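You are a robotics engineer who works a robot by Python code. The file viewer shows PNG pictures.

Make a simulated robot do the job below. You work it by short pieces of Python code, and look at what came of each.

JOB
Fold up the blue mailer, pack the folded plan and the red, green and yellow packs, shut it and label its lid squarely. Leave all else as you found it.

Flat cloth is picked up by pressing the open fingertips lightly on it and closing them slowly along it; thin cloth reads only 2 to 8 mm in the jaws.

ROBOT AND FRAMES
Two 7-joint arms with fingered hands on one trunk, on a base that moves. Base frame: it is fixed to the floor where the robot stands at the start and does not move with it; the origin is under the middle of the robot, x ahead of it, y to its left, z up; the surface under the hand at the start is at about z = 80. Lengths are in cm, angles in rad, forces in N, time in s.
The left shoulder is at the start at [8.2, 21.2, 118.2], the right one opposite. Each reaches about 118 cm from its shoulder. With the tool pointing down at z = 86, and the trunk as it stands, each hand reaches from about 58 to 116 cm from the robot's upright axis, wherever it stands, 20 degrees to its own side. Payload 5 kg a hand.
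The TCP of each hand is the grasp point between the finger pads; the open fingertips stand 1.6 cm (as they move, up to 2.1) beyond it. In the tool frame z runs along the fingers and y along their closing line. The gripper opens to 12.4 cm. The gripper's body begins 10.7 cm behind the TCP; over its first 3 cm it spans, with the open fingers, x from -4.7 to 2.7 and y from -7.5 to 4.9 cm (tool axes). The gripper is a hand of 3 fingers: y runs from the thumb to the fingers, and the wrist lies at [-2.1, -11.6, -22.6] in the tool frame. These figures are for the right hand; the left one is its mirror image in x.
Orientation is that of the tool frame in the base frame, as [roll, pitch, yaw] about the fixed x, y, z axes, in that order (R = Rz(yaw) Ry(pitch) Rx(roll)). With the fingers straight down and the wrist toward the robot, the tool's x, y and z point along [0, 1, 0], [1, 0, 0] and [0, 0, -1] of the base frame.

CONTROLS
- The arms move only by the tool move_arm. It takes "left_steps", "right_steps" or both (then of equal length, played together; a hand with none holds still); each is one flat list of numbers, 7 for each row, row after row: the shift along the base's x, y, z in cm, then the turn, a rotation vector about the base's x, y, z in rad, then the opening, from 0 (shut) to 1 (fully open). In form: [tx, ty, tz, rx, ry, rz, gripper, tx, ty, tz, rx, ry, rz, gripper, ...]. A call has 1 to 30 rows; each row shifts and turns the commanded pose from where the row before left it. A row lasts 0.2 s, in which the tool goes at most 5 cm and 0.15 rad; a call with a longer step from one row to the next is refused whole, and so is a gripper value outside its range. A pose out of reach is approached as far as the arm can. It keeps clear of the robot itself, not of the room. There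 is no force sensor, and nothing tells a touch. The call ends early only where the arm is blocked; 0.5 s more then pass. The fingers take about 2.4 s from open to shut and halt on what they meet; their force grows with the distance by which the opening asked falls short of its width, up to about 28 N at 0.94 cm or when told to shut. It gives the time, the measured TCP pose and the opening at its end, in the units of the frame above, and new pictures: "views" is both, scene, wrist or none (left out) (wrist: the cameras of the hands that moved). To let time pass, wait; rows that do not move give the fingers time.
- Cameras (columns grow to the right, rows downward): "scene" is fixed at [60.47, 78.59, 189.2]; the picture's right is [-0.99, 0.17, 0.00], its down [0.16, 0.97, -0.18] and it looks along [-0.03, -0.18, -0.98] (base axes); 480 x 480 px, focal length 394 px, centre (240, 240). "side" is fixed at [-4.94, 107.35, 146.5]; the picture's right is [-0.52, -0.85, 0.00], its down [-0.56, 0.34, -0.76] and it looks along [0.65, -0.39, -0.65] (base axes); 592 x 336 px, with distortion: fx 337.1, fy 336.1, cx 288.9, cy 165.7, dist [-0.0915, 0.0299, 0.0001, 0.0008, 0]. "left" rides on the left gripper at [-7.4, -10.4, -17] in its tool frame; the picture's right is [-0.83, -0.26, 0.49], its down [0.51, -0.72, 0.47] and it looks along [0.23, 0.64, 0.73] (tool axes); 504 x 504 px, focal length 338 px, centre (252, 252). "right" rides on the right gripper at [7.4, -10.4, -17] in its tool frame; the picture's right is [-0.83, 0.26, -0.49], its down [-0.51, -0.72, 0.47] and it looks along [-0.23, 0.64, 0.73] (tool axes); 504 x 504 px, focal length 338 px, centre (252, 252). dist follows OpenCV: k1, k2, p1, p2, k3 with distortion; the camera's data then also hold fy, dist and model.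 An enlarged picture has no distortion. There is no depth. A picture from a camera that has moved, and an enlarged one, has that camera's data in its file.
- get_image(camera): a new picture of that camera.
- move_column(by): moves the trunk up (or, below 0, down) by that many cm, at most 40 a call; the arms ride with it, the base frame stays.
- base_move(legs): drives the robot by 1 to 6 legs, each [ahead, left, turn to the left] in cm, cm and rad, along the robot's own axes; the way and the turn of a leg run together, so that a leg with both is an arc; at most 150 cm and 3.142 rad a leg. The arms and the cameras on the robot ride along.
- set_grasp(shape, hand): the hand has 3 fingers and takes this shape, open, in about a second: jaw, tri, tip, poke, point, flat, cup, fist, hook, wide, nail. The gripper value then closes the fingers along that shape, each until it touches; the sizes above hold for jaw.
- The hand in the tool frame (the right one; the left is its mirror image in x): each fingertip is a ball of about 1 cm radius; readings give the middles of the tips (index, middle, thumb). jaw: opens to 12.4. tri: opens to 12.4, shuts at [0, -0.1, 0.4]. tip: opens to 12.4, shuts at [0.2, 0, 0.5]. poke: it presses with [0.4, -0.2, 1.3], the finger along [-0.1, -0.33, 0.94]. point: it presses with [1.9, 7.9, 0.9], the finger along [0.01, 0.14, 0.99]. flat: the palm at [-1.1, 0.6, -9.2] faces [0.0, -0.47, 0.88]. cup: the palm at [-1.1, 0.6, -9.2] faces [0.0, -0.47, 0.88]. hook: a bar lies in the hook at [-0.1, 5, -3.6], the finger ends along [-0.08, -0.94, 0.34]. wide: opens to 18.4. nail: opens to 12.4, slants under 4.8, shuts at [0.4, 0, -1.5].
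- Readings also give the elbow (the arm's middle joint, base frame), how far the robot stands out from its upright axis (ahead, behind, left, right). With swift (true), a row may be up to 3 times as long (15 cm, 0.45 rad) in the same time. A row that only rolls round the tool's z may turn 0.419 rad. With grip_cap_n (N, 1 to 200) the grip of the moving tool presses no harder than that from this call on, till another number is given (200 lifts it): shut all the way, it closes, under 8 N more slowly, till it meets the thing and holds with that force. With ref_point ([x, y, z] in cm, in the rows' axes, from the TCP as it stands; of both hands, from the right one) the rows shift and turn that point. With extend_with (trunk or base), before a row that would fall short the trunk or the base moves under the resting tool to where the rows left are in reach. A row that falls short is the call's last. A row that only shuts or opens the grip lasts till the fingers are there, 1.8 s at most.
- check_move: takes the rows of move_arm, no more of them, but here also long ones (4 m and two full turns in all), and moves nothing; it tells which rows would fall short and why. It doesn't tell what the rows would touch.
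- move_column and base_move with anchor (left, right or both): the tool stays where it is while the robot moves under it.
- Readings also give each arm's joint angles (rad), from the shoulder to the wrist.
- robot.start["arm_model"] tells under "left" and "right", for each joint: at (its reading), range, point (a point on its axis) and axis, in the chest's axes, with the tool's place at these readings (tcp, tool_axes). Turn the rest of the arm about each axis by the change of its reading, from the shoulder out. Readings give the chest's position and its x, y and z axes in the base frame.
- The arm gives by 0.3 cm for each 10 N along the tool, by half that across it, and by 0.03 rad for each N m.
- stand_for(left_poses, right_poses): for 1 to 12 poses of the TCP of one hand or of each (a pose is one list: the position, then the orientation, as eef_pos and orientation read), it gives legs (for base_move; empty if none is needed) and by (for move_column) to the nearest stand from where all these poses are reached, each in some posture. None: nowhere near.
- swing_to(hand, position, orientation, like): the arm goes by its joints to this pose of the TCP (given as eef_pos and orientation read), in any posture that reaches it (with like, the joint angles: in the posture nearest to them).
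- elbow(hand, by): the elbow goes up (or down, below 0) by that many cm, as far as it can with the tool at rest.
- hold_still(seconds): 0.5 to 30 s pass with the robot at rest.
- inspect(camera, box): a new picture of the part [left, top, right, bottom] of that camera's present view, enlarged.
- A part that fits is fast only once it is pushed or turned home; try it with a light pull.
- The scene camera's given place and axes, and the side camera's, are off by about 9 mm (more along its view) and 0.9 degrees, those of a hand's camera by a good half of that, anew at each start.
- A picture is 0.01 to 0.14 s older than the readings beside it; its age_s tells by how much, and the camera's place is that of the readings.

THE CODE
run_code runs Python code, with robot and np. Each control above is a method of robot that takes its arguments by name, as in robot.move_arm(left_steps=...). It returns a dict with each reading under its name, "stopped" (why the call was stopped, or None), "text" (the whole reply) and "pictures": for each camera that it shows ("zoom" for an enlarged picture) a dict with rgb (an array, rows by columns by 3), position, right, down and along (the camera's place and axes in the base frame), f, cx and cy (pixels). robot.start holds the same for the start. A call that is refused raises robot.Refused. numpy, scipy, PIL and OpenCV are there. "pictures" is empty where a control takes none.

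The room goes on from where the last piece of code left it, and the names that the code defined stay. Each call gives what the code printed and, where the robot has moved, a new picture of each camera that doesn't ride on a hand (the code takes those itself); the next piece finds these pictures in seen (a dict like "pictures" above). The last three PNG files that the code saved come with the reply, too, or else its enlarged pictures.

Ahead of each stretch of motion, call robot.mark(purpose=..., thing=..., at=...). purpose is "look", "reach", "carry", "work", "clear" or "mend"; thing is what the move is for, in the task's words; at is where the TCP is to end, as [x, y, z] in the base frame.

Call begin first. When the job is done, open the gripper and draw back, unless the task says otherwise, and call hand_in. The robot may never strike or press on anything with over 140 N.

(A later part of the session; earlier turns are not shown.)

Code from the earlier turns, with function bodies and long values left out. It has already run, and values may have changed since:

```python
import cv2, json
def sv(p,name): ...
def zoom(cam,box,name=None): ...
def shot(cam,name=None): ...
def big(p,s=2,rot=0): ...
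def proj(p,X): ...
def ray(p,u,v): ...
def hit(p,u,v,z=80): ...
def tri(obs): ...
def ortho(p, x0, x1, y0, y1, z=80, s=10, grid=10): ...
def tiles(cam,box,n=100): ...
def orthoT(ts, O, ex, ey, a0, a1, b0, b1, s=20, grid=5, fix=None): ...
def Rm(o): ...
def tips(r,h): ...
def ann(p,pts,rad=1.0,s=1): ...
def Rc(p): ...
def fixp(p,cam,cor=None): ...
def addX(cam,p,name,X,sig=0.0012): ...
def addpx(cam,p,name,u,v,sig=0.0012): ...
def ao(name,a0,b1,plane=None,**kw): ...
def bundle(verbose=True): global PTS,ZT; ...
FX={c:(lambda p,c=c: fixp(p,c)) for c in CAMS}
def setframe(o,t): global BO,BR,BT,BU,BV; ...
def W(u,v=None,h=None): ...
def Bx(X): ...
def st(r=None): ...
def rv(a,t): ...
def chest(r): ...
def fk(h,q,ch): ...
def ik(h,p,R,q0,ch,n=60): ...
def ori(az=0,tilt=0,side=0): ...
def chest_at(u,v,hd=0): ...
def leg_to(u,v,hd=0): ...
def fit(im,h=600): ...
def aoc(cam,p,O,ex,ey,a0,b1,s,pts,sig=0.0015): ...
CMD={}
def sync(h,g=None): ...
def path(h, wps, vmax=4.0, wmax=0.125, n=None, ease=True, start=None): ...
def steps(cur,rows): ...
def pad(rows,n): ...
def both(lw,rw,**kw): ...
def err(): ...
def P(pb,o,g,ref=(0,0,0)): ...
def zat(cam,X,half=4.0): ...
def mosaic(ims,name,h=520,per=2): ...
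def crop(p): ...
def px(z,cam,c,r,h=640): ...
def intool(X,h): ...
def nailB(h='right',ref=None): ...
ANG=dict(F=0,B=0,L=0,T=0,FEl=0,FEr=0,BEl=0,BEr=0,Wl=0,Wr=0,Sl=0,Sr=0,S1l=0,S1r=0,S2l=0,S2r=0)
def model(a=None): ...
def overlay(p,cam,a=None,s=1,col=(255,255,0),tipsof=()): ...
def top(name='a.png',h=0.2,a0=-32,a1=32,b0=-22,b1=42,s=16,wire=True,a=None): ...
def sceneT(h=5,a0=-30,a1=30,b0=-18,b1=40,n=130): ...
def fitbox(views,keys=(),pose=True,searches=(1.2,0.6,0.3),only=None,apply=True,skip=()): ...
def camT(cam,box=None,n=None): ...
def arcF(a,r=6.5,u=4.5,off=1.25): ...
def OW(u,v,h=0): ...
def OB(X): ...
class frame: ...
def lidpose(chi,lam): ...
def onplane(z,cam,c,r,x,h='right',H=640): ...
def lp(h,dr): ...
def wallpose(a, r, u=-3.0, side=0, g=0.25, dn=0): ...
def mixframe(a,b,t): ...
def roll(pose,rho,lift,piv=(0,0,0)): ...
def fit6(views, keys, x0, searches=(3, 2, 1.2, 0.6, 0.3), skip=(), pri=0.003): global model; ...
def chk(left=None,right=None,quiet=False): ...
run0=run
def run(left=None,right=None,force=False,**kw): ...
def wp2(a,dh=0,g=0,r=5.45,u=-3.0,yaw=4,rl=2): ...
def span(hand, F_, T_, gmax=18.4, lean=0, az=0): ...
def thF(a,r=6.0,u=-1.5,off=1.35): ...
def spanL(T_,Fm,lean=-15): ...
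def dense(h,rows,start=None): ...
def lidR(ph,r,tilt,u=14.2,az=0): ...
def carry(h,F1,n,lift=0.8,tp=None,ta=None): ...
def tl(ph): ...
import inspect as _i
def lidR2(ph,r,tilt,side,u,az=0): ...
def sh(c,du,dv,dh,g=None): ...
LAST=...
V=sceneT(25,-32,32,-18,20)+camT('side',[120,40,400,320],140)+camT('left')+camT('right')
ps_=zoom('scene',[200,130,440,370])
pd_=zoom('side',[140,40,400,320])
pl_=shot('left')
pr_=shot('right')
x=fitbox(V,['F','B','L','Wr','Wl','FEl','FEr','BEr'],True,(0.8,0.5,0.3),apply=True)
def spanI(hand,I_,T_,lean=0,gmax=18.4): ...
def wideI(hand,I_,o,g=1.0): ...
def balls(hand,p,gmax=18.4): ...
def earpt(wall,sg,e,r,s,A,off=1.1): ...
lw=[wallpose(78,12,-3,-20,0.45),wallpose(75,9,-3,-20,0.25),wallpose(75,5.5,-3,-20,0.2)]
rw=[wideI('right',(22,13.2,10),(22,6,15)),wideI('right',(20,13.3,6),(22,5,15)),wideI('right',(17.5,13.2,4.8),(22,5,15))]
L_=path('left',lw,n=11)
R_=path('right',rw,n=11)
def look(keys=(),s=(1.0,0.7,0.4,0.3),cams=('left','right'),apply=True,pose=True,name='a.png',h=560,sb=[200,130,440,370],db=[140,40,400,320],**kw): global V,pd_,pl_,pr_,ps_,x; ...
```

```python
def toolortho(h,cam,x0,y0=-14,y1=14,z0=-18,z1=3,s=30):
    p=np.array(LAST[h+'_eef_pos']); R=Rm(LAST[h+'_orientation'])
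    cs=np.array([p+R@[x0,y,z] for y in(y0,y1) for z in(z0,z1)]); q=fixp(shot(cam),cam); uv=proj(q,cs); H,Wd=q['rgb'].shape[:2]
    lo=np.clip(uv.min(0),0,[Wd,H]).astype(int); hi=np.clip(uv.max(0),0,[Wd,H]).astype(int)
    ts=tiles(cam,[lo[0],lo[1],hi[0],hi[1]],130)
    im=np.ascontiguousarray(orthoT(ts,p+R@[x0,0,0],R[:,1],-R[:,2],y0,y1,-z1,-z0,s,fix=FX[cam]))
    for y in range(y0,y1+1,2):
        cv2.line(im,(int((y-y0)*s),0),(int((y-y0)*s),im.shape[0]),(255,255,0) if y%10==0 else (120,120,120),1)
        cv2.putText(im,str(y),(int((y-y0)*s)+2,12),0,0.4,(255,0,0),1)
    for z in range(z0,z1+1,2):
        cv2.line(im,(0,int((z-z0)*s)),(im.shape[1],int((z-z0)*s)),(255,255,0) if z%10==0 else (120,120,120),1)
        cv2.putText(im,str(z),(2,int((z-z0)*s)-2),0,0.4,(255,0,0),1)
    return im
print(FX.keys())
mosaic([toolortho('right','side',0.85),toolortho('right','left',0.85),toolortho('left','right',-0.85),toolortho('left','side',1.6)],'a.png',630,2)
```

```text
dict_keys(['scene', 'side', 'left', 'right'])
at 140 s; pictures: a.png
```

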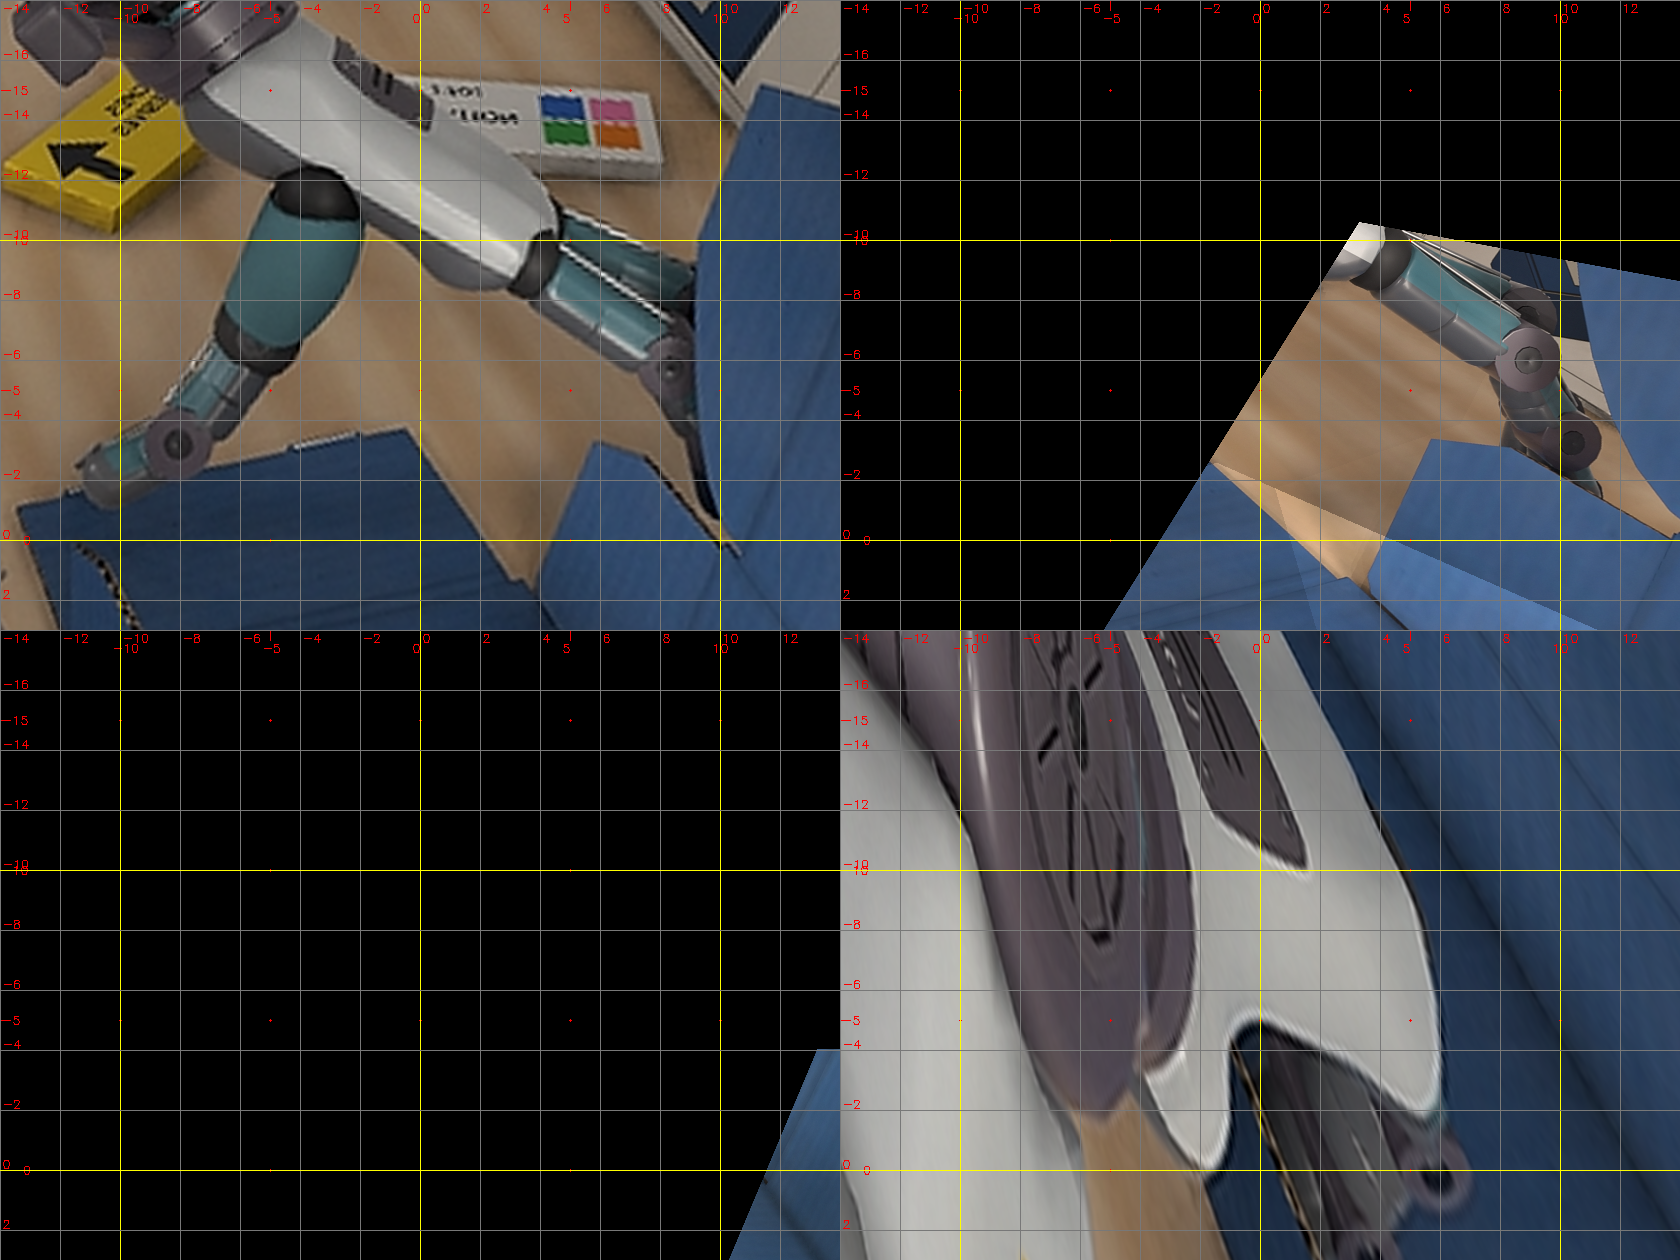

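```python
def quant(rows,g0,q=0.02):
    out=[]; g=g0
    for p,R,gg in rows:
        if abs(gg-g)>=q: g=gg
        out.append((p,R,g))
    return out
def earpath(hand,sg,F=87,B=80,lean=15,uend=7.9):
    m=lambda X:(sg*X[0],X[1],X[2])
    w=[wideI(hand,m((17.1,8.0,4.7)),(sg*15,5,sg*lean)),wideI(hand,m((16.8,7.3,4.5)),(sg*2,4,sg*lean))]
    w2=[]
    for eb,ef,rb,rf in[(40,15,4.5,5.0),(55,45,4.5,4.6),(72,68,4.4,4.4),(90,86,4.3,4.2)]:
        I_=earpt('B',sg,eb,rb,3.7,B); T_=earpt('F',sg,ef,rf,3.3,F); T_[0]=I_[0]+sg*0.85 if eb>50 else T_[0]
        w2.append(spanI(hand,I_,T_,sg*lean))
    c=w2[-1]; du=uend-sg*balls(hand,c)[2,0]
    return w,w2,sh(c,sg*du,0,0)
w,w2,we=earpath('right',1)
for p in w+w2+[we]: print(balls('right',p)[[0,2]].round(1).tolist(),round(p[2],2))
R1=path('right',w,vmax=1.8,wmax=0.08,ease=False); R2=path('right',w2,start=w[-1],n=12,ease=False); R2=quant(R2,1.0); we=(we[0],we[1],R2[-1][2]); R3=path('right',[we],start=R2[-1],n=6,ease=False)
print([round(r[2],2) for r in R2]); print(len(R1),chk(None,R1+R2+R3))
```

```text
[[17.1, 8.0, 4.7], [23.2, -11.4, 2.7]] 1.0
[[16.8, 7.3, 4.5], [18.3, -13.0, 2.9]] 1.0
[[16.2, 6.5, 4.1], [17.1, -7.8, 3.4]] 0.67
[[15.5, 5.5, 4.3], [16.4, -5.6, 3.5]] 0.49
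[[14.4, 4.7, 4.4], [15.3, -4.4, 3.6]] 0.39
[[13.1, 4.3, 4.5], [14.0, -3.9, 3.6]] 0.34
[[7.1, 4.3, 4.5], [7.9, -3.9, 3.6]] 0.34
[0.94, 0.88, 0.83, 0.77, 0.71, 0.64, 0.54, 0.47, 0.42, 0.38, 0.38, 0.34]
CHECK: every row is in reach
7 True
at 140 s; pictures: scene, side
```

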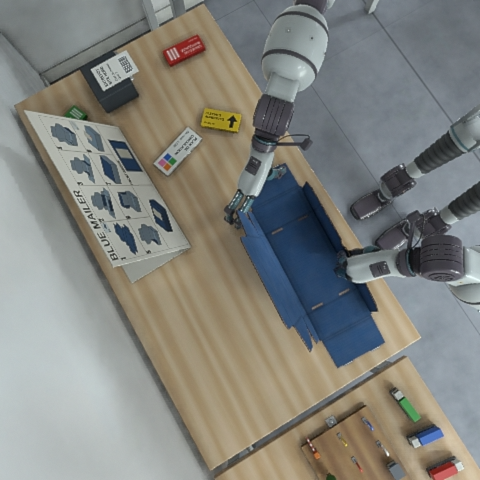

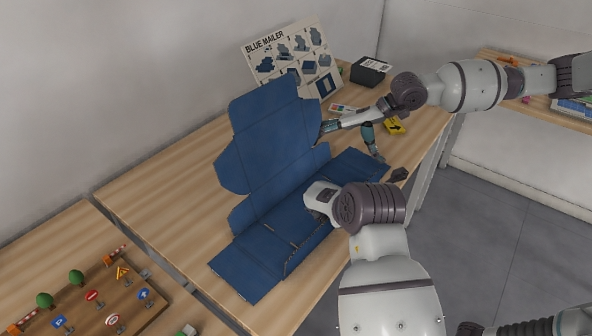

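```python
def earpath(hand,sg,F=87,B=80,lean=15):
    m=lambda X:(sg*X[0],X[1],X[2])
    w=[wideI(hand,m((17.1,8.0,4.6)),(sg*15,5,sg*lean)),wideI(hand,m((16.8,7.2,4.3)),(sg*2,4,sg*lean))]
    w2=[spanI(hand,m(I_),m(T_),sg*lean) for I_,T_ in[((16.3,6.0,3.9),(17.15,-7.8,3.0)),((15.6,4.7,3.8),(16.45,-5.6,2.9)),((14.3,3.7,3.7),(15.15,-4.3,2.8)),((12.6,3.2,3.7),(13.45,-3.9,2.8))]]
    return w,w2
w,w2=earpath('right',1)
R1=path('right',w,vmax=1.8,wmax=0.08,ease=False); R2=quant(path('right',w2,start=w[-1],n=13,ease=False),1.0)
robot.mark(purpose='work',thing='right ears of the blue mailer',at=list(map(float,w2[-1][0])))
run(right=R1+R2)
ANG.update(BEr=90,FEr=88,B=82)
look(['F','B','L'],skip=('BEr','FEr'))
print(Bx(tips(LAST,'right')))
```

```text
fit n 897 med 0.038 d [-0.472 -0.871  1.681] {'F': (np.float64(96.6), np.float64(0.3)), 'B': (np.float64(82.9), np.float64(0.1)), 'L': (np.float64(-0.2), np.float64(0.1))} sd [0.015 0.007 0.022]
[[14.477  6.573  4.135]
 [16.666  5.961  3.647]
 [15.123 -2.658  2.951]]
at 145 s; pictures: scene, side, a.png
```

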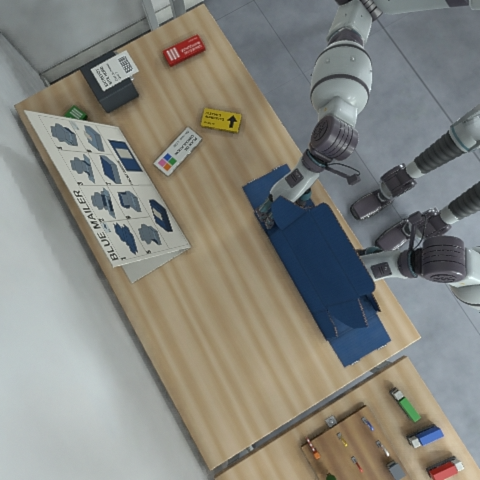

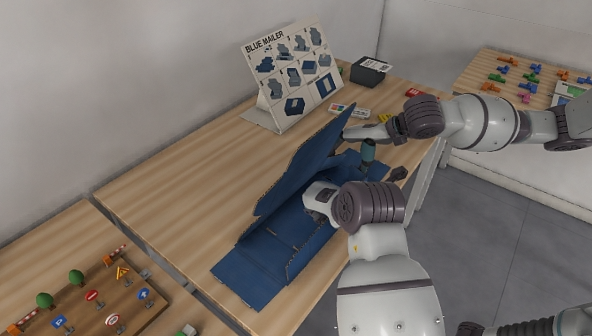

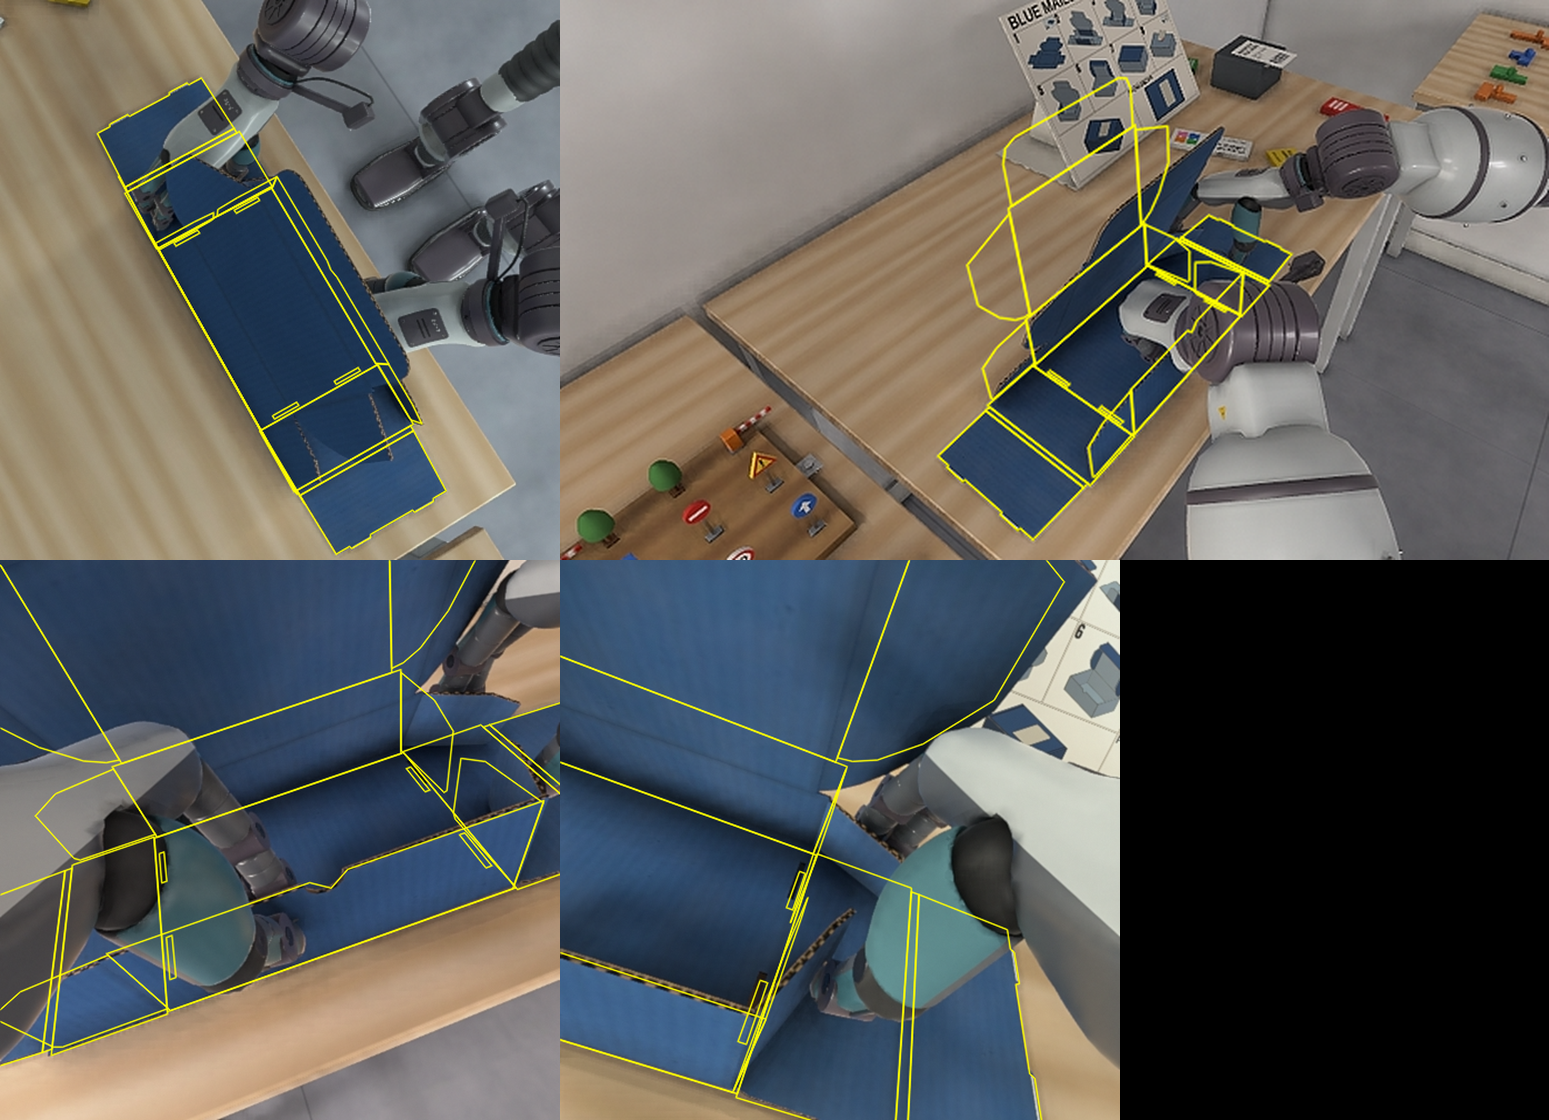

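```python
err() if 'err' in globals() else None
print(LAST['right_fingertips'],LAST['right_finger_gap'],balls('right',CMD['right']))
z1=zat('left',W(15,5,5),12); z2=zat('right',W(14,5,4),8); z3=zat('scene',W(15,3,4),14); z4=zat('side',W(15,3,6),14)
mosaic([z['rgb'] for z in(z1,z2,z3,z4)],'a.png',650,2)
```

```text
l meas-cmd B [-0.544 -0.12   0.45 ] rot [0.091 0.346 0.03 ]
r meas-cmd B [0.874 0.648 0.409] rot [ 1.213 -0.615 -1.107]
[[0.53, 5.75, 0.62], [-1.72, 5.18, 0.48], [-0.51, -3.52, 0.46]] 7.22 [[13.19   3.815  3.714]
 [15.558  3.846  3.086]
 [13.824 -3.566  2.789]]
at 145 s; pictures: a.png
```

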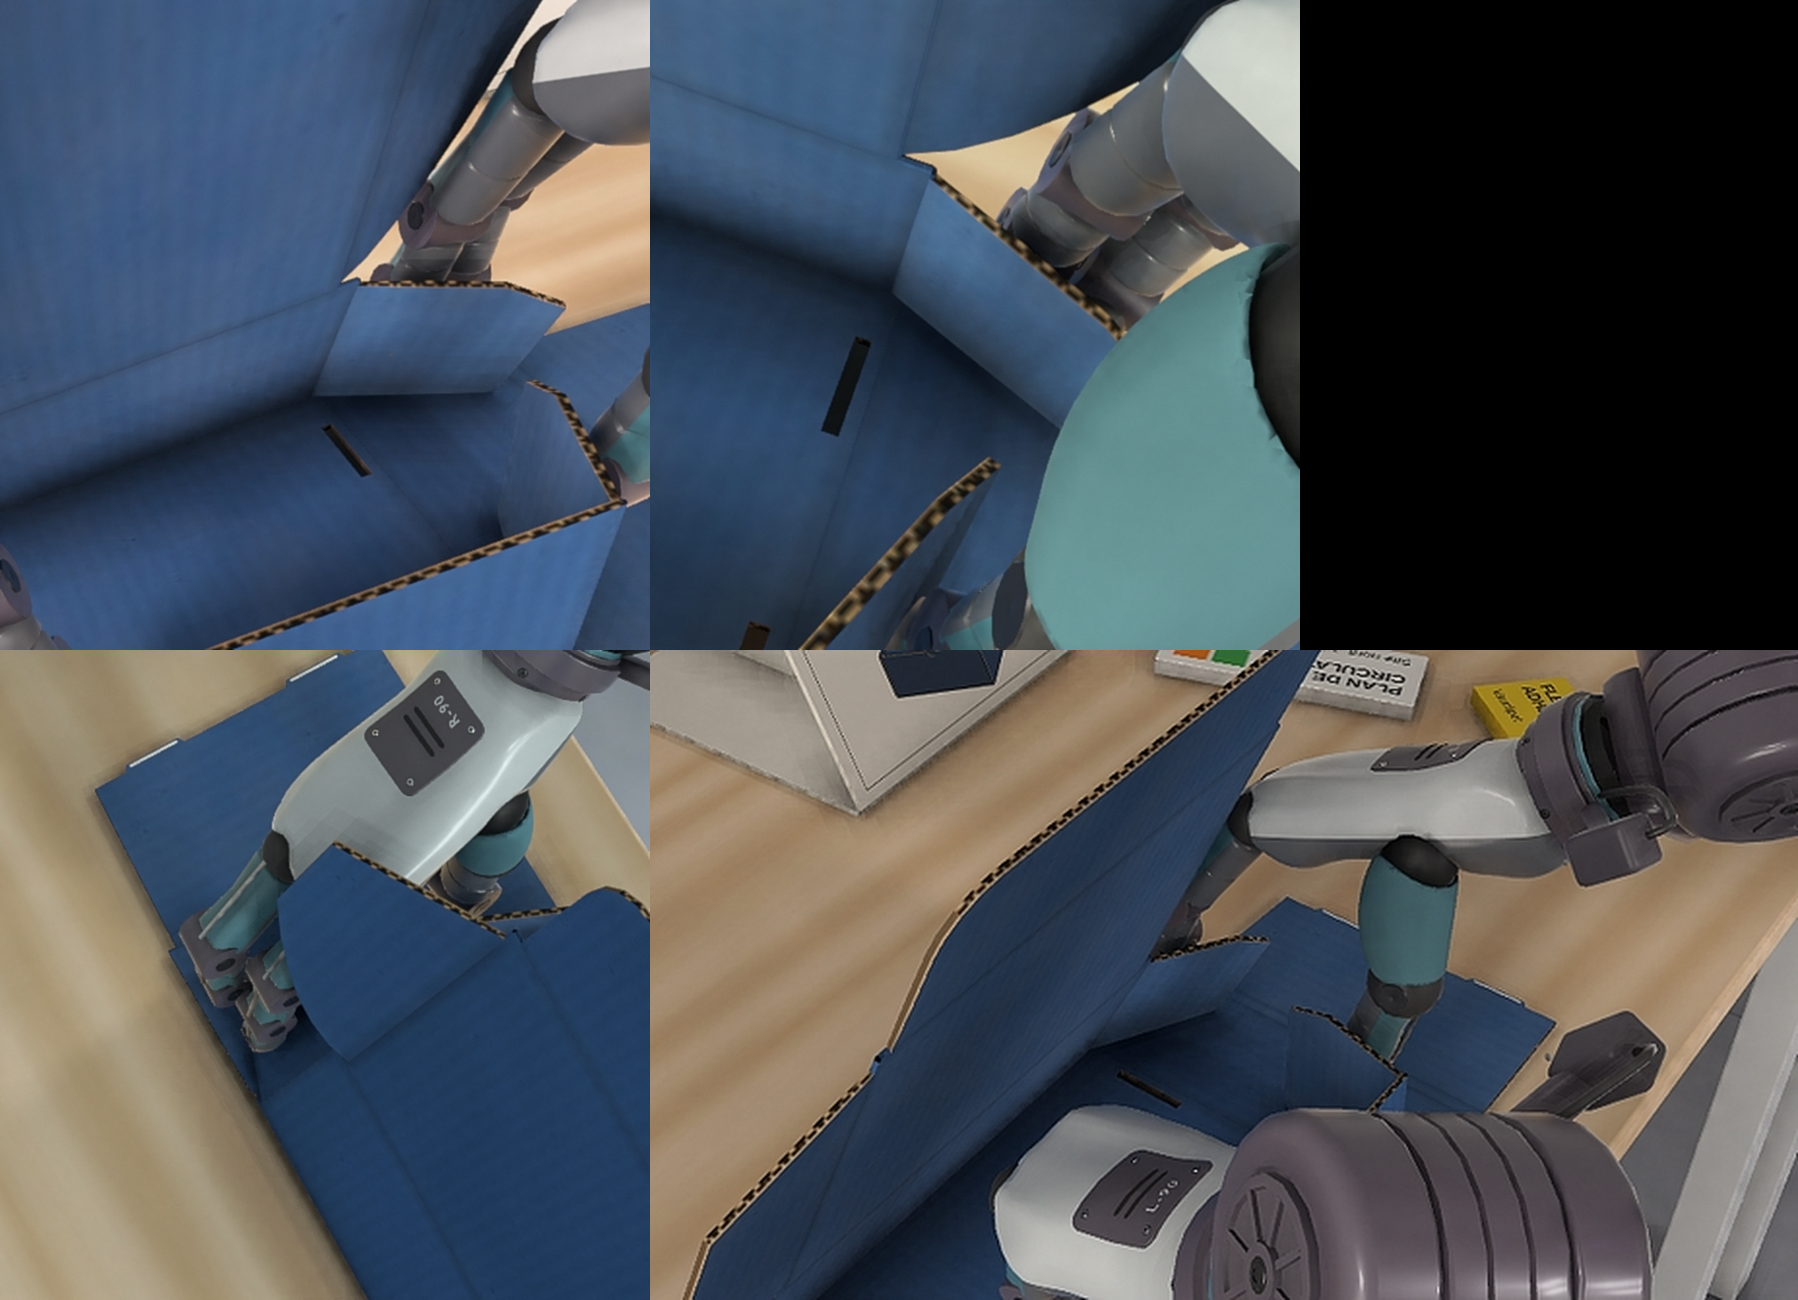

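```python
wp=[spanI('right',I_,T_,15) for I_,T_ in[((15.5,6.8,3.9),(15.8,-4.1,2.9)),((17.0,9.8,3.8),(18.0,-4.8,2.9)),((18.0,13.0,3.8),(22.5,-1.6,2.9)),((18.6,13.0,2.9),(24.8,4.5,2.7)),((18.7,11.9,2.1),(24.0,7.4,2.4))]]
R_=quant(path('right',wp,n=15,ease=False),CMD['right'][2]); print([round(r[2],2) for r in R_])
robot.mark(purpose='mend',thing='back right ear of the blue mailer: free it and take it lower',at=list(map(float,wp[-1][0])))
run(right=R_)
err()
ANG.update(BEr=10,FEr=35,B=80,F=90,L=0)
look(['F','B','L','BEr','FEr'],s=(1.5,1.0,0.7,0.4,0.3))
print(Bx(tips(LAST,'right')))
```

```text
[0.44, 0.61, 0.69, 0.69, 0.69, 0.72, 0.68, 0.63, 0.58, 0.53, 0.48, 0.43, 0.38, 0.32, 0.26]
l meas-cmd B [-0.167 -0.005  0.13 ] rot [ 0.199  0.344 -0.275]
r meas-cmd B [0.042 0.    0.035] rot [ 0.285 -0.21   0.044]
fit n 528 med 0.063 d [ 1.007  0.172 -5.611] {'F': (np.float64(92.4), np.float64(0.2)), 'B': (np.float64(72.4), np.float64(0.3)), 'L': (np.float64(0.5), np.float64(0.4)), 'BEr': (np.float64(9.2), np.float64(0.4)), 'FEr': (np.float64(32.1), np.float64(1.6))} sd [0.013 0.011 0.036]
[[16.537 13.304  2.012]
 [17.921 15.233  1.614]
 [22.167  9.498  2.552]]
at 149 s; pictures: scene, side, a.png
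```

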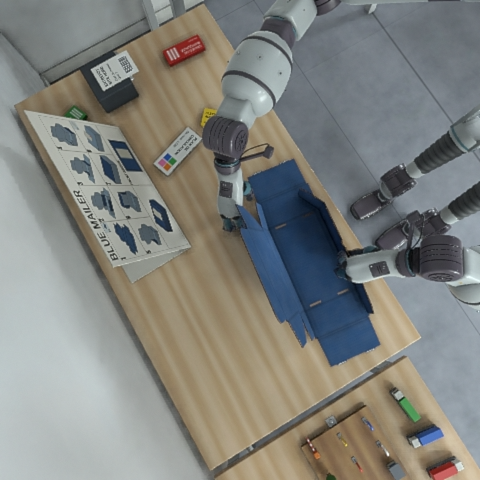

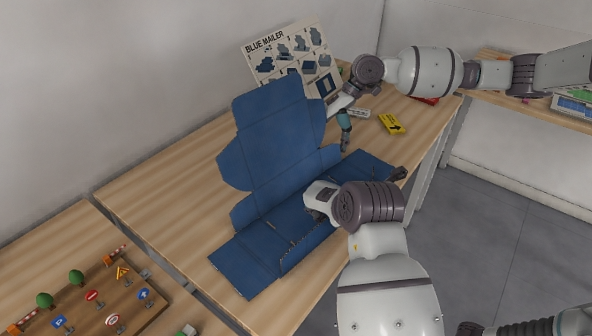

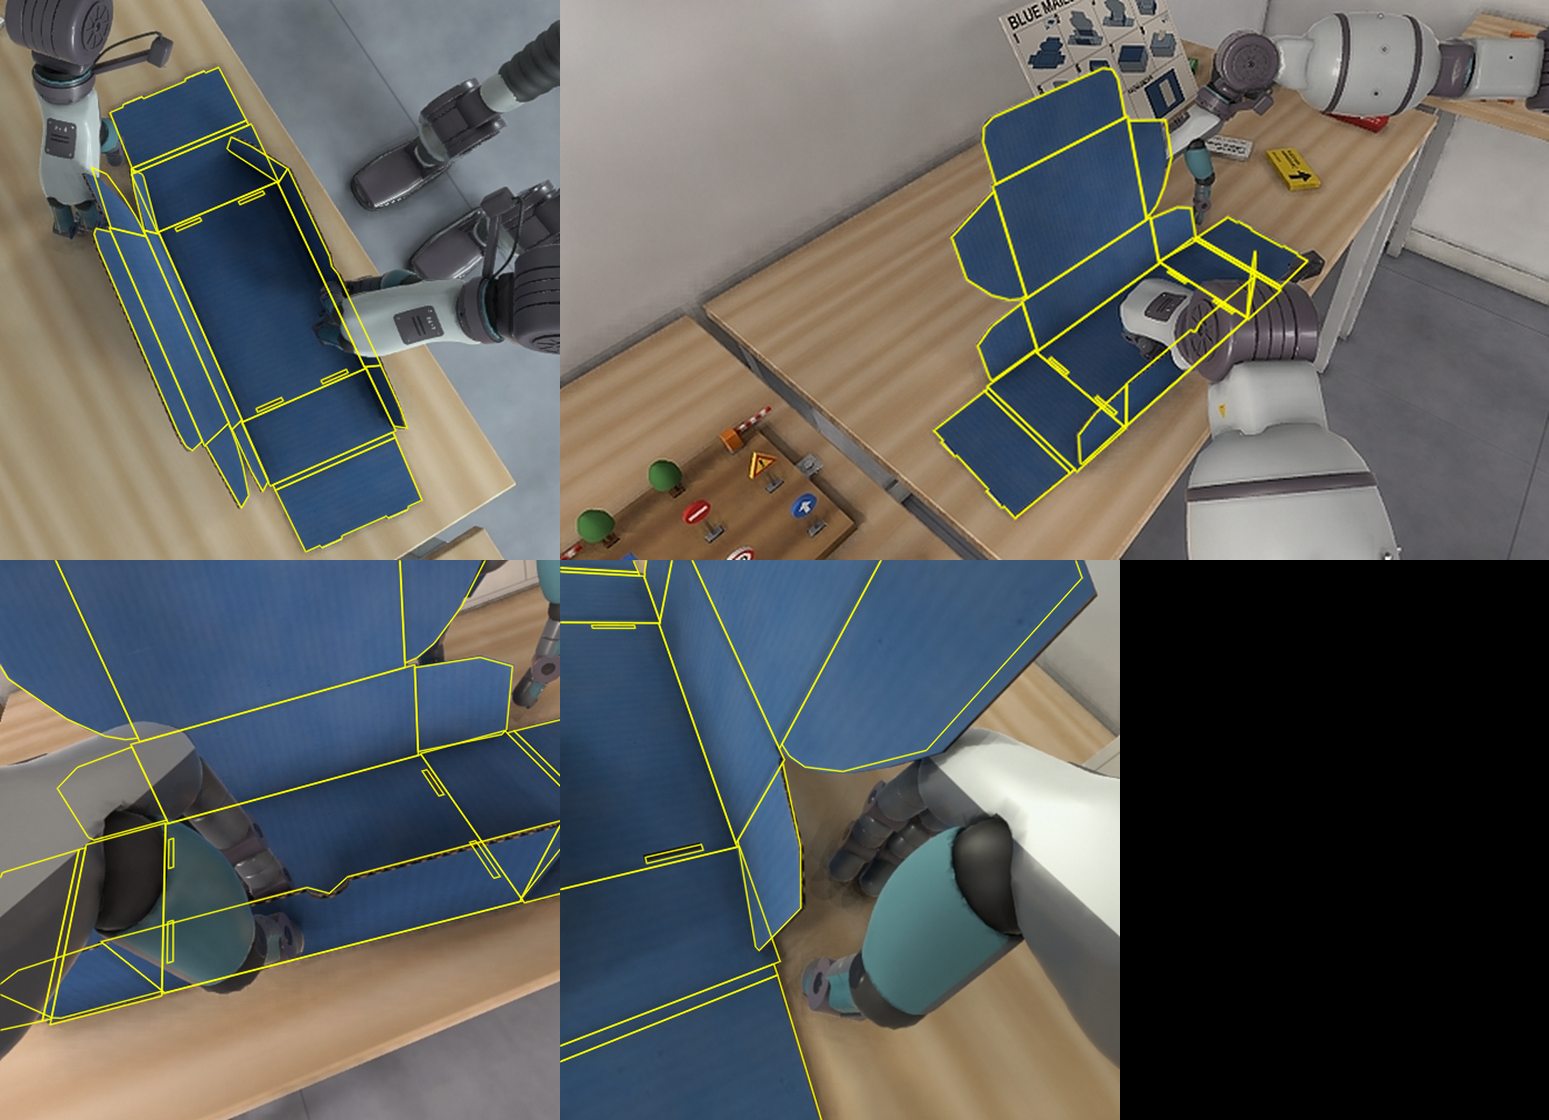

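```python
from scipy.optimize import fsolve, brentq
from functools import lru_cache
@lru_cache(None)
def hand_local(gap):
    zt=np.interp(gap,[0,12.4,14.4,16.4,18.4],[0.45,0.35,-0.1,-0.8,-1.85]); S=[]; N=[]
    def cap(n,a,b,r0,r1=None):
        a=np.array(a,float); b=np.array(b,float); k=int(np.linalg.norm(b-a)/0.5)+2
        for t in np.linspace(0,1,k): S.append(list(a+(b-a)*t)+[r0+((r1 or r0)-r0)*t]); N.append(n)
    m=np.array([3.5,-9.2]); tp=np.array([gap/2+0.97,zt]); Ls=[6.1,3.05,1.9]
    def ch(t1,q): 
        th=[t1,t1-q,t1-1.9*q]; return np.cumsum([[0,0]]+[[l*np.sin(a),l*np.cos(a)] for l,a in zip(Ls,th)],0)+m
    t1,q=fsolve(lambda y:ch(*y)[-1]-tp,[0.6,0.6]); J=ch(t1,q)
    for n,x0,x1 in(('i',1.1,0.85),('m',-1.8,-1.6)):
        xs=np.linspace(x0,x1,4)
        for k,nm in enumerate(('prox','mid','dist')): cap(n+nm,[xs[k],*J[k]],[xs[k+1],*J[k+1]],1.08 if k<2 else 1.02)
    c=np.array([-3.5,-11.3]); tt=np.array([-gap/2-1.07,zt]); k=np.interp(gap,[12.4,18.4],[0,1]); 
    mc=c+(tt-c)*0.45+k*np.array([1.0,0.7]); ip=c+(tt-c)*0.79+k*np.array([0.7,0.6])
    cap('tbase',[0,*c],[0,*(c+mc)/2],1.6,2.0); cap('tbase',[0,*(c+mc)/2],[0,*mc],2.0,1.4); cap('tprox',[0,*mc],[0,*ip],1.15); cap('tdist',[0,*ip],[0,*tt],1.15,1.03)
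    for x_ in(1.1,-0.5,-2.1): cap('palm',[x_,-5.5,-14.6],[x_,2.6,-10.3],1.65)
    cap('flange',[-1.5,-7,-17],[-2.1,-11.6,-22.6],3.4,6); cap('cam',[7.4,-10.4,-17],[7.4,-11.4,-18.5],2.3)
    return np.array(S),np.array(N)
def spheres(hand,p,gmax=18.4):
    S,N=hand_local(round(p[2]*gmax,1)); X=S[:,:3]*([1,1,1] if hand=='right' else [-1,1,1])
    return Bx(p[0]+X@p[1].T),S[:,3],N
def pdist(X,poly):
    n=np.cross(poly[1]-poly[0],poly[-1]-poly[0]); n/=np.linalg.norm(n); e1=(poly[1]-poly[0]); e1/=np.linalg.norm(e1); e2=np.cross(n,e1)
    Q=np.stack([(poly-poly[0])@e1,(poly-poly[0])@e2],1); Y=np.stack([(X-poly[0])@e1,(X-poly[0])@e2],1); dn=(X-poly[0])@n
    A=Q; B_=np.roll(Q,-1,0); d=B_-A; t=np.clip(((Y[:,None]-A)*d).sum(2)/(d*d).sum(1),0,1); C=A+t[...,None]*d; dd=np.linalg.norm(Y[:,None]-C,axis=2); j=dd.argmin(1); C=C[np.arange(len(Y)),j]
    cr=((A[:,1]>Y[:,1:2])!=(B_[:,1]>Y[:,1:2]))&(Y[:,:1]<A[:,0]+(Y[:,1:2]-A[:,1])*d[:,0]/np.where(d[:,1]==0,1e-9,d[:,1])); ins=cr.sum(1)%2==1
    C=np.where(ins[:,None],Y,C); C3=poly[0]+C[:,:1]*e1+C[:,1:]*e2
    return np.linalg.norm(X-C3,axis=1)-0.1,C3
def clear(hand,p,names,a=None,gmax=18.4):
    X,r,N=spheres(hand,p,gmax); M=model(a); out={}
    for n in names:
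        if n=='table': d=X[:,2]-r; j=d.argmin(); out[n]=(round(d[j],2),str(N[j]),X[j].round(1).tolist()); continue
        d,C=pdist(X,M[n]); d=d-r; j=d.argmin(); out[n]=(round(d[j],2),str(N[j]),C[j].round(1).tolist())
    return out
def push(hand,p,key,panels,e0,a=None,emax=175):
    a=dict(a or {}); e=e0
    while e<emax:
        a[key]=e; c=clear(hand,p,panels,a); k=min(c,key=lambda n:c[n][0])
        if c[k][0]>=0: return e,c[k]
        e+=1
    return e,c[k]
print(ANG); print(clear('right',CMD['right'],['BEr','Wr','L','table']))
```

```text
{'F': np.float64(92.38092674575933), 'B': np.float64(72.41150956778849), 'L': np.float64(0.4722698450415842), 'T': 0, 'FEl': np.float64(-0.5343387096351292), 'FEr': np.float64(32.11988029547464), 'BEl': 0, 'BEr': np.float64(9.244015964012188), 'Wl': np.float64(1.530961132589814), 'Wr': np.float64(1.0698957037389183), 'Sl': 0, 'Sr': 0, 'S1l': 0, 'S1r': 0, 'S2l': 0, 'S2r': 0}
{'BEr': (np.float64(2.29), 'tdist', [19.4, 7.5, 3.0]), 'Wr': (np.float64(0.96), 'palm', [18.1, 12.2, 14.4]), 'L': (np.float64(5.78), 'iprox', [11.2, 10.6, 8.7]), 'table': (np.float64(0.43), 'mdist', [18.1, 15.1, 1.4])}
at 149 s; pictures: none, as the robot has not moved
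```

```python
np.set_printoptions(legacy='1.25')
def ev(hand,wps,B=76,F=86,eb=9,ef=32,k='r',push_f=True):
    for p in wps:
        a=dict(B=B,F=F); e1,c1=push(hand,p,'BE'+k,['BE'+k],eb,a); e2,c2=push(hand,p,'FE'+k,['FE'+k],ef,a)
        c=clear(hand,p,['W'+k,'L','B','table','F'],a); eb,ef=e1,e2
        print(balls(hand,p)[[0,2]].round(1).tolist(),'g%.2f'%p[2],'| B',e1,c1,'| F',e2,c2,'|',{n:v[0] for n,v in c.items()})
wp=[wideI('right',(18.6,11.0,2.3),(45,3,15),0.33),
    wideI('right',(18.4,8.6,2.3),(42,4,15),0.33),wideI('right',(18.1,6.6,2.6),(42,5,15),0.33),wideI('right',(17.1,4.8,3.0),(42,6,15),0.33),
    wideI('right',(15.2,3.1,3.4),(42,7,15),0.33),wideI('right',(13.8,2.6,3.6),(40,7,15),0.35),wideI('right',(13.2,2.6,3.6),(22,7,15),0.35),
    spanI('right',(12.6,2.6,3.6),(15.2,-3.7,2.6),15),spanI('right',(11.8,2.6,3.6),(12.9,-3.3,2.6),15),spanI('right',(9.5,2.9,3.6),(10.2,-3.3,2.6),15),spanI('right',(7.0,3.4,3.5),(7.7,-3.9,2.6),15)]
ev('right',wp)
```

```text
[[18.6, 11.0, 2.3], [24.9, 5.9, 1.7]] g0.33 | B 9 (2.39, 'idist', [18.0, 7.6, 3.1]) | F 32 (10.7, 'tdist', [18.4, -4.0, 1.1]) | {'Wr': 2.34, 'L': 6.3, 'B': 5.46, 'table': 0.61, 'F': 17.73}
[[18.4, 8.6, 2.3], [24.4, 3.1, 1.5]] g0.33 | B 9 (0.05, 'idist', [18.2, 7.5, 2.6]) | F 32 (8.23, 'tdist', [18.4, -4.0, 1.1]) | {'Wr': 2.85, 'L': 5.54, 'B': 4.54, 'table': 0.47, 'F': 15.48}
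[[18.1, 6.6, 2.6], [24.1, 1.2, 1.7]] g0.33 | B 27 (0.01, 'idist', [17.6, 5.6, 2.8]) | F 32 (6.59, 'tdist', [18.4, -4.0, 1.3]) | {'Wr': 3.18, 'L': 5.29, 'B': 4.26, 'table': 0.63, 'F': 13.99}
[[17.1, 4.8, 3.0], [23.1, -0.6, 1.9]] g0.33 | B 47 (0.04, 'imid', [15.5, 5.2, 4.5]) | F 32 (4.7, 'tdist', [18.4, -4.0, 1.7]) | {'Wr': 3.48, 'L': 4.98, 'B': 4.04, 'table': 0.89, 'F': 12.14}
[[15.2, 3.1, 3.4], [21.2, -2.3, 2.2]] g0.33 | B 75 (0.0, 'imid', [13.3, 3.9, 4.8]) | F 32 (2.18, 'tdist', [18.4, -4.1, 2.1]) | {'Wr': 3.58, 'L': 4.75, 'B': 3.94, 'table': 1.15, 'F': 9.63}
[[13.8, 2.6, 3.6], [19.8, -3.3, 2.3]] g0.35 | B 91 (0.07, 'imid', [11.9, 3.8, 4.9]) | F 32 (0.51, 'tdist', [18.4, -4.1, 2.3]) | {'Wr': 3.36, 'L': 4.37, 'B': 3.38, 'table': 1.31, 'F': 7.96}
[[13.2, 2.6, 3.6], [17.1, -4.9, 2.3]] g0.35 | B 93 (0.02, 'imid', [11.7, 3.9, 4.9]) | F 44 (0.09, 'tdist', [16.2, -4.0, 2.4]) | {'Wr': 4.12, 'L': 4.6, 'B': 3.9, 'table': 1.31, 'F': 4.83}
[[12.6, 2.6, 3.6], [15.2, -3.7, 2.6]] g0.26 | B 100 (0.07, 'imid', [11.2, 4.2, 4.8]) | F 67 (0.07, 'tdist', [14.1, -3.2, 2.6]) | {'Wr': 3.94, 'L': 4.07, 'B': 3.71, 'table': 1.55, 'F': 4.23}
[[11.8, 2.6, 3.6], [12.9, -3.3, 2.6]] g0.22 | B 106 (0.07, 'imid', [10.7, 4.4, 4.7]) | F 94 (0.04, 'tdist', [11.7, -3.4, 2.6]) | {'Wr': 3.94, 'L': 3.99, 'B': 3.66, 'table': 1.55, 'F': 3.45}
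[[9.5, 2.9, 3.6], [10.2, -3.3, 2.6]] g0.23 | B 130 (0.02, 'imid', [8.8, 5.1, 4.6]) | F 125 (0.08, 'tdist', [9.2, -4.0, 2.5]) | {'Wr': 3.76, 'L': 3.61, 'B': 3.21, 'table': 1.55, 'F': 2.67}
[[7.0, 3.4, 3.5], [7.7, -3.9, 2.6]] g0.29 | B 151 (0.09, 'imid', [6.6, 5.9, 4.5]) | F 148 (0.08, 'tdist', [7.1, -4.9, 2.5]) | {'Wr': 3.42, 'L': 3.19, 'B': 2.73, 'table': 1.55, 'F': 2.63}
at 149 s; pictures: none, as the robot has not moved
```

```python
def about(c,pt,axis,deg,d=(0,0,0),g=None):
    R=rv(BR@np.array(axis,float),np.radians(deg)); o=W(pt)
    return (o+R@(c[0]-o)+BR@np.array(d,float),R@c[1],c[2] if g is None else g)
lt=about(CMD['left'],(0,-7.88,0.1),(1,0,0),6,(0,0,-0.25))
Ra=path('right',wp[:1],n=3,ease=False); La=path('left',[lt],n=3,ease=False)
Rb=quant(path('right',wp[1:6],start=wp[0],vmax=1.3,ease=False),0.33); print(len(Rb))
robot.mark(purpose='work',thing='back right ear of the blue mailer',at=list(map(float,wp[5][0])))
run(left=La,right=Ra+Rb); err()
ANG.update(BEr=90,B=78,F=86)
look(['F','B','L','BEr','FEr'],s=(1.2,0.8,0.5,0.3))
print(Bx(tips(LAST,'right')))
```

```text
9
l meas-cmd B [-0.16  -0.031  0.29 ] rot [ 0.162  0.287 -0.311]
r meas-cmd B [-0.06  -0.127  0.051] rot [ 0.152 -0.156  0.032]
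fit n 861 med 0.041 d [ 0.051 -0.083 -0.312] {'F': (86.9, 0.2), 'B': (66.7, 0.1), 'L': (17.5, 0.1), 'BEr': (92.8, 0.8), 'FEr': (31.8, 0.9)} sd [0.014 0.007 0.023]
[[13.777  2.396  3.506]
 [15.475  3.973  2.924]
 [19.67  -3.073  2.47 ]]
at 152 s; pictures: scene, side, a.png
```

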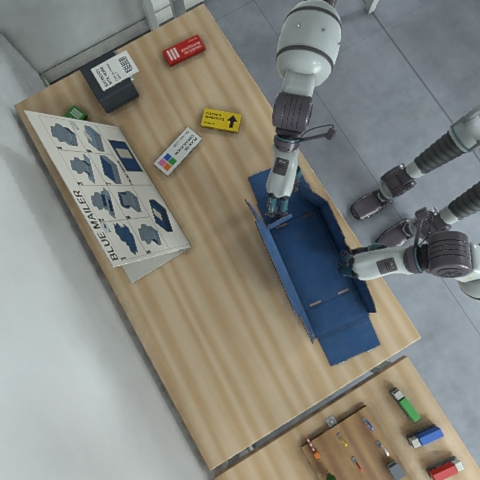

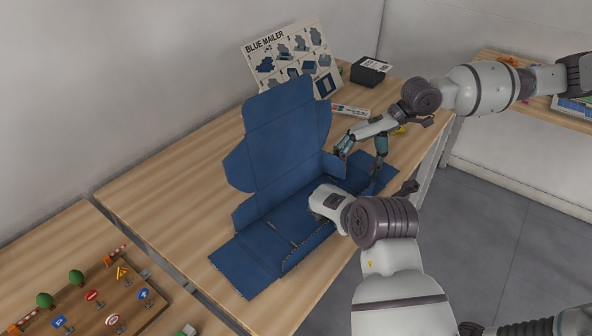

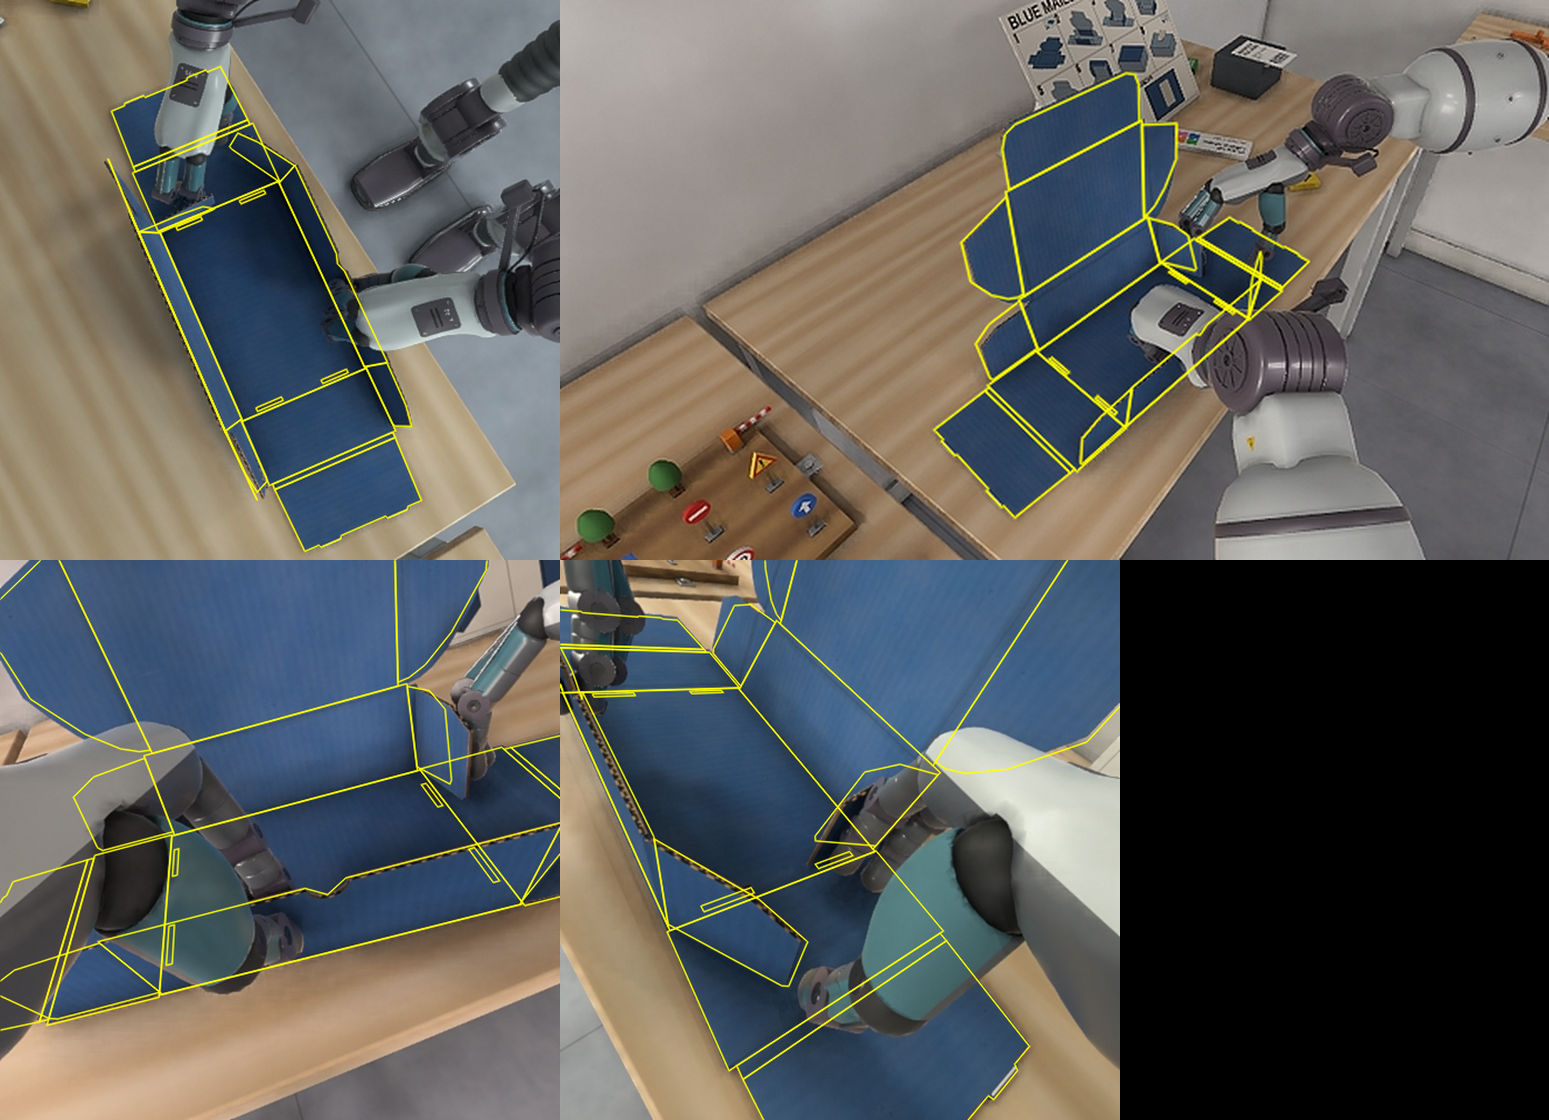

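```python
ANG.update(B=79,L=0,BEr=87)
Rc=quant(path('right',wp[6:],vmax=1.3,wmax=0.11,ease=False),CMD['right'][2],0.03); print(len(Rc),[round(r[2],2) for r in Rc])
robot.mark(purpose='work',thing='right ears of the blue mailer',at=list(map(float,wp[-1][0])))
run(right=Rc); err()
ANG.update(BEr=148,FEr=146,B=74)
look(['F','B'],s=(0.8,0.5,0.3),skip=('BEr','FEr'))
print(Bx(tips(LAST,'right')))
```

```text
10 [0.33, 0.33, 0.33, 0.26, 0.26, 0.22, 0.22, 0.22, 0.26, 0.26]
l meas-cmd B [-0.198 -0.023  0.27 ] rot [ 0.273  0.179 -0.271]
r meas-cmd B [-0.106  0.113 -0.01 ] rot [ 0.134  0.022 -0.087]
Traceback (most recent call last):
  File "code100", line 6, in <module>
    look(['F','B'],s=(0.8,0.5,0.3),skip=('BEr','FEr'))
    ~~~~^^^^^^^^^^^^^^^^^^^^^^^^^^^^^^^^^^^^^^^^^^^^^^
  File "code91", line 11, in look
    V=sceneT(25,-32,32,-18,20)+camT('side',[120,40,400,320],140)
      ~~~~~~^^^^^^^^^^^^^^^^^^
  File "code22", line 4, in sceneT
    q=fixp(ps,'scene'); uv=proj(q,W(np.array([[x,y,hh] for x in(a0,a1) for y in(b0,b1) for hh in(0,h)])))
  File "code8", line 9, in fixp
    R=Rc(p); R2=R@Rot.from_rotvec(c[3:]).as_matrix()
TypeError: 'list' object is not callable
at 154 s; pictures: scene, side
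```

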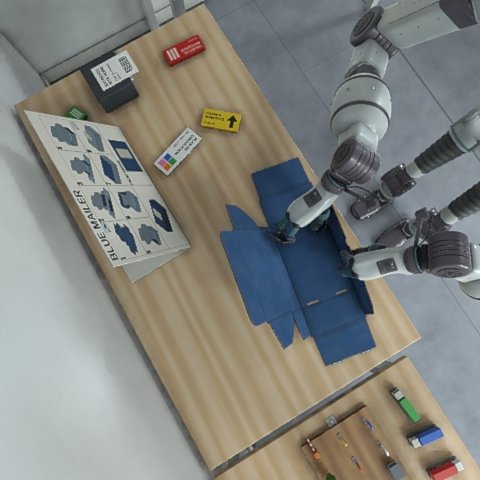

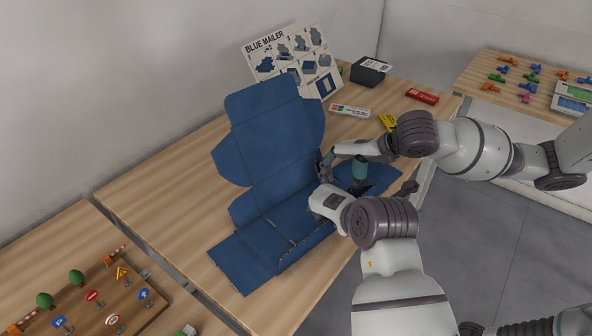

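```python
import linecache
L8=linecache.cache['code8'][2]; i=[k for k,l in enumerate(L8) if 'def Rc' in l][0]; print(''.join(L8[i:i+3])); exec(''.join(L8[i:i+2]))
ANG.update(BEr=140,FEr=146,B=58,L=0)
look(['F','B','L'],s=(1.5,1.0,0.7,0.4,0.3),skip=('BEr','FEr'))
print(Bx(tips(LAST,'right')))
```

```text
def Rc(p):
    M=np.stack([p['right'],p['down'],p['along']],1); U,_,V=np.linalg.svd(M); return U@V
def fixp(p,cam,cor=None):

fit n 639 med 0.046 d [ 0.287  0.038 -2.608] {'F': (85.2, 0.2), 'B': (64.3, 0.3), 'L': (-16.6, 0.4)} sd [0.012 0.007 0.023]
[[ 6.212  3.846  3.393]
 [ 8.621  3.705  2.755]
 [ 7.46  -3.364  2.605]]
at 154 s; pictures: a.png
```

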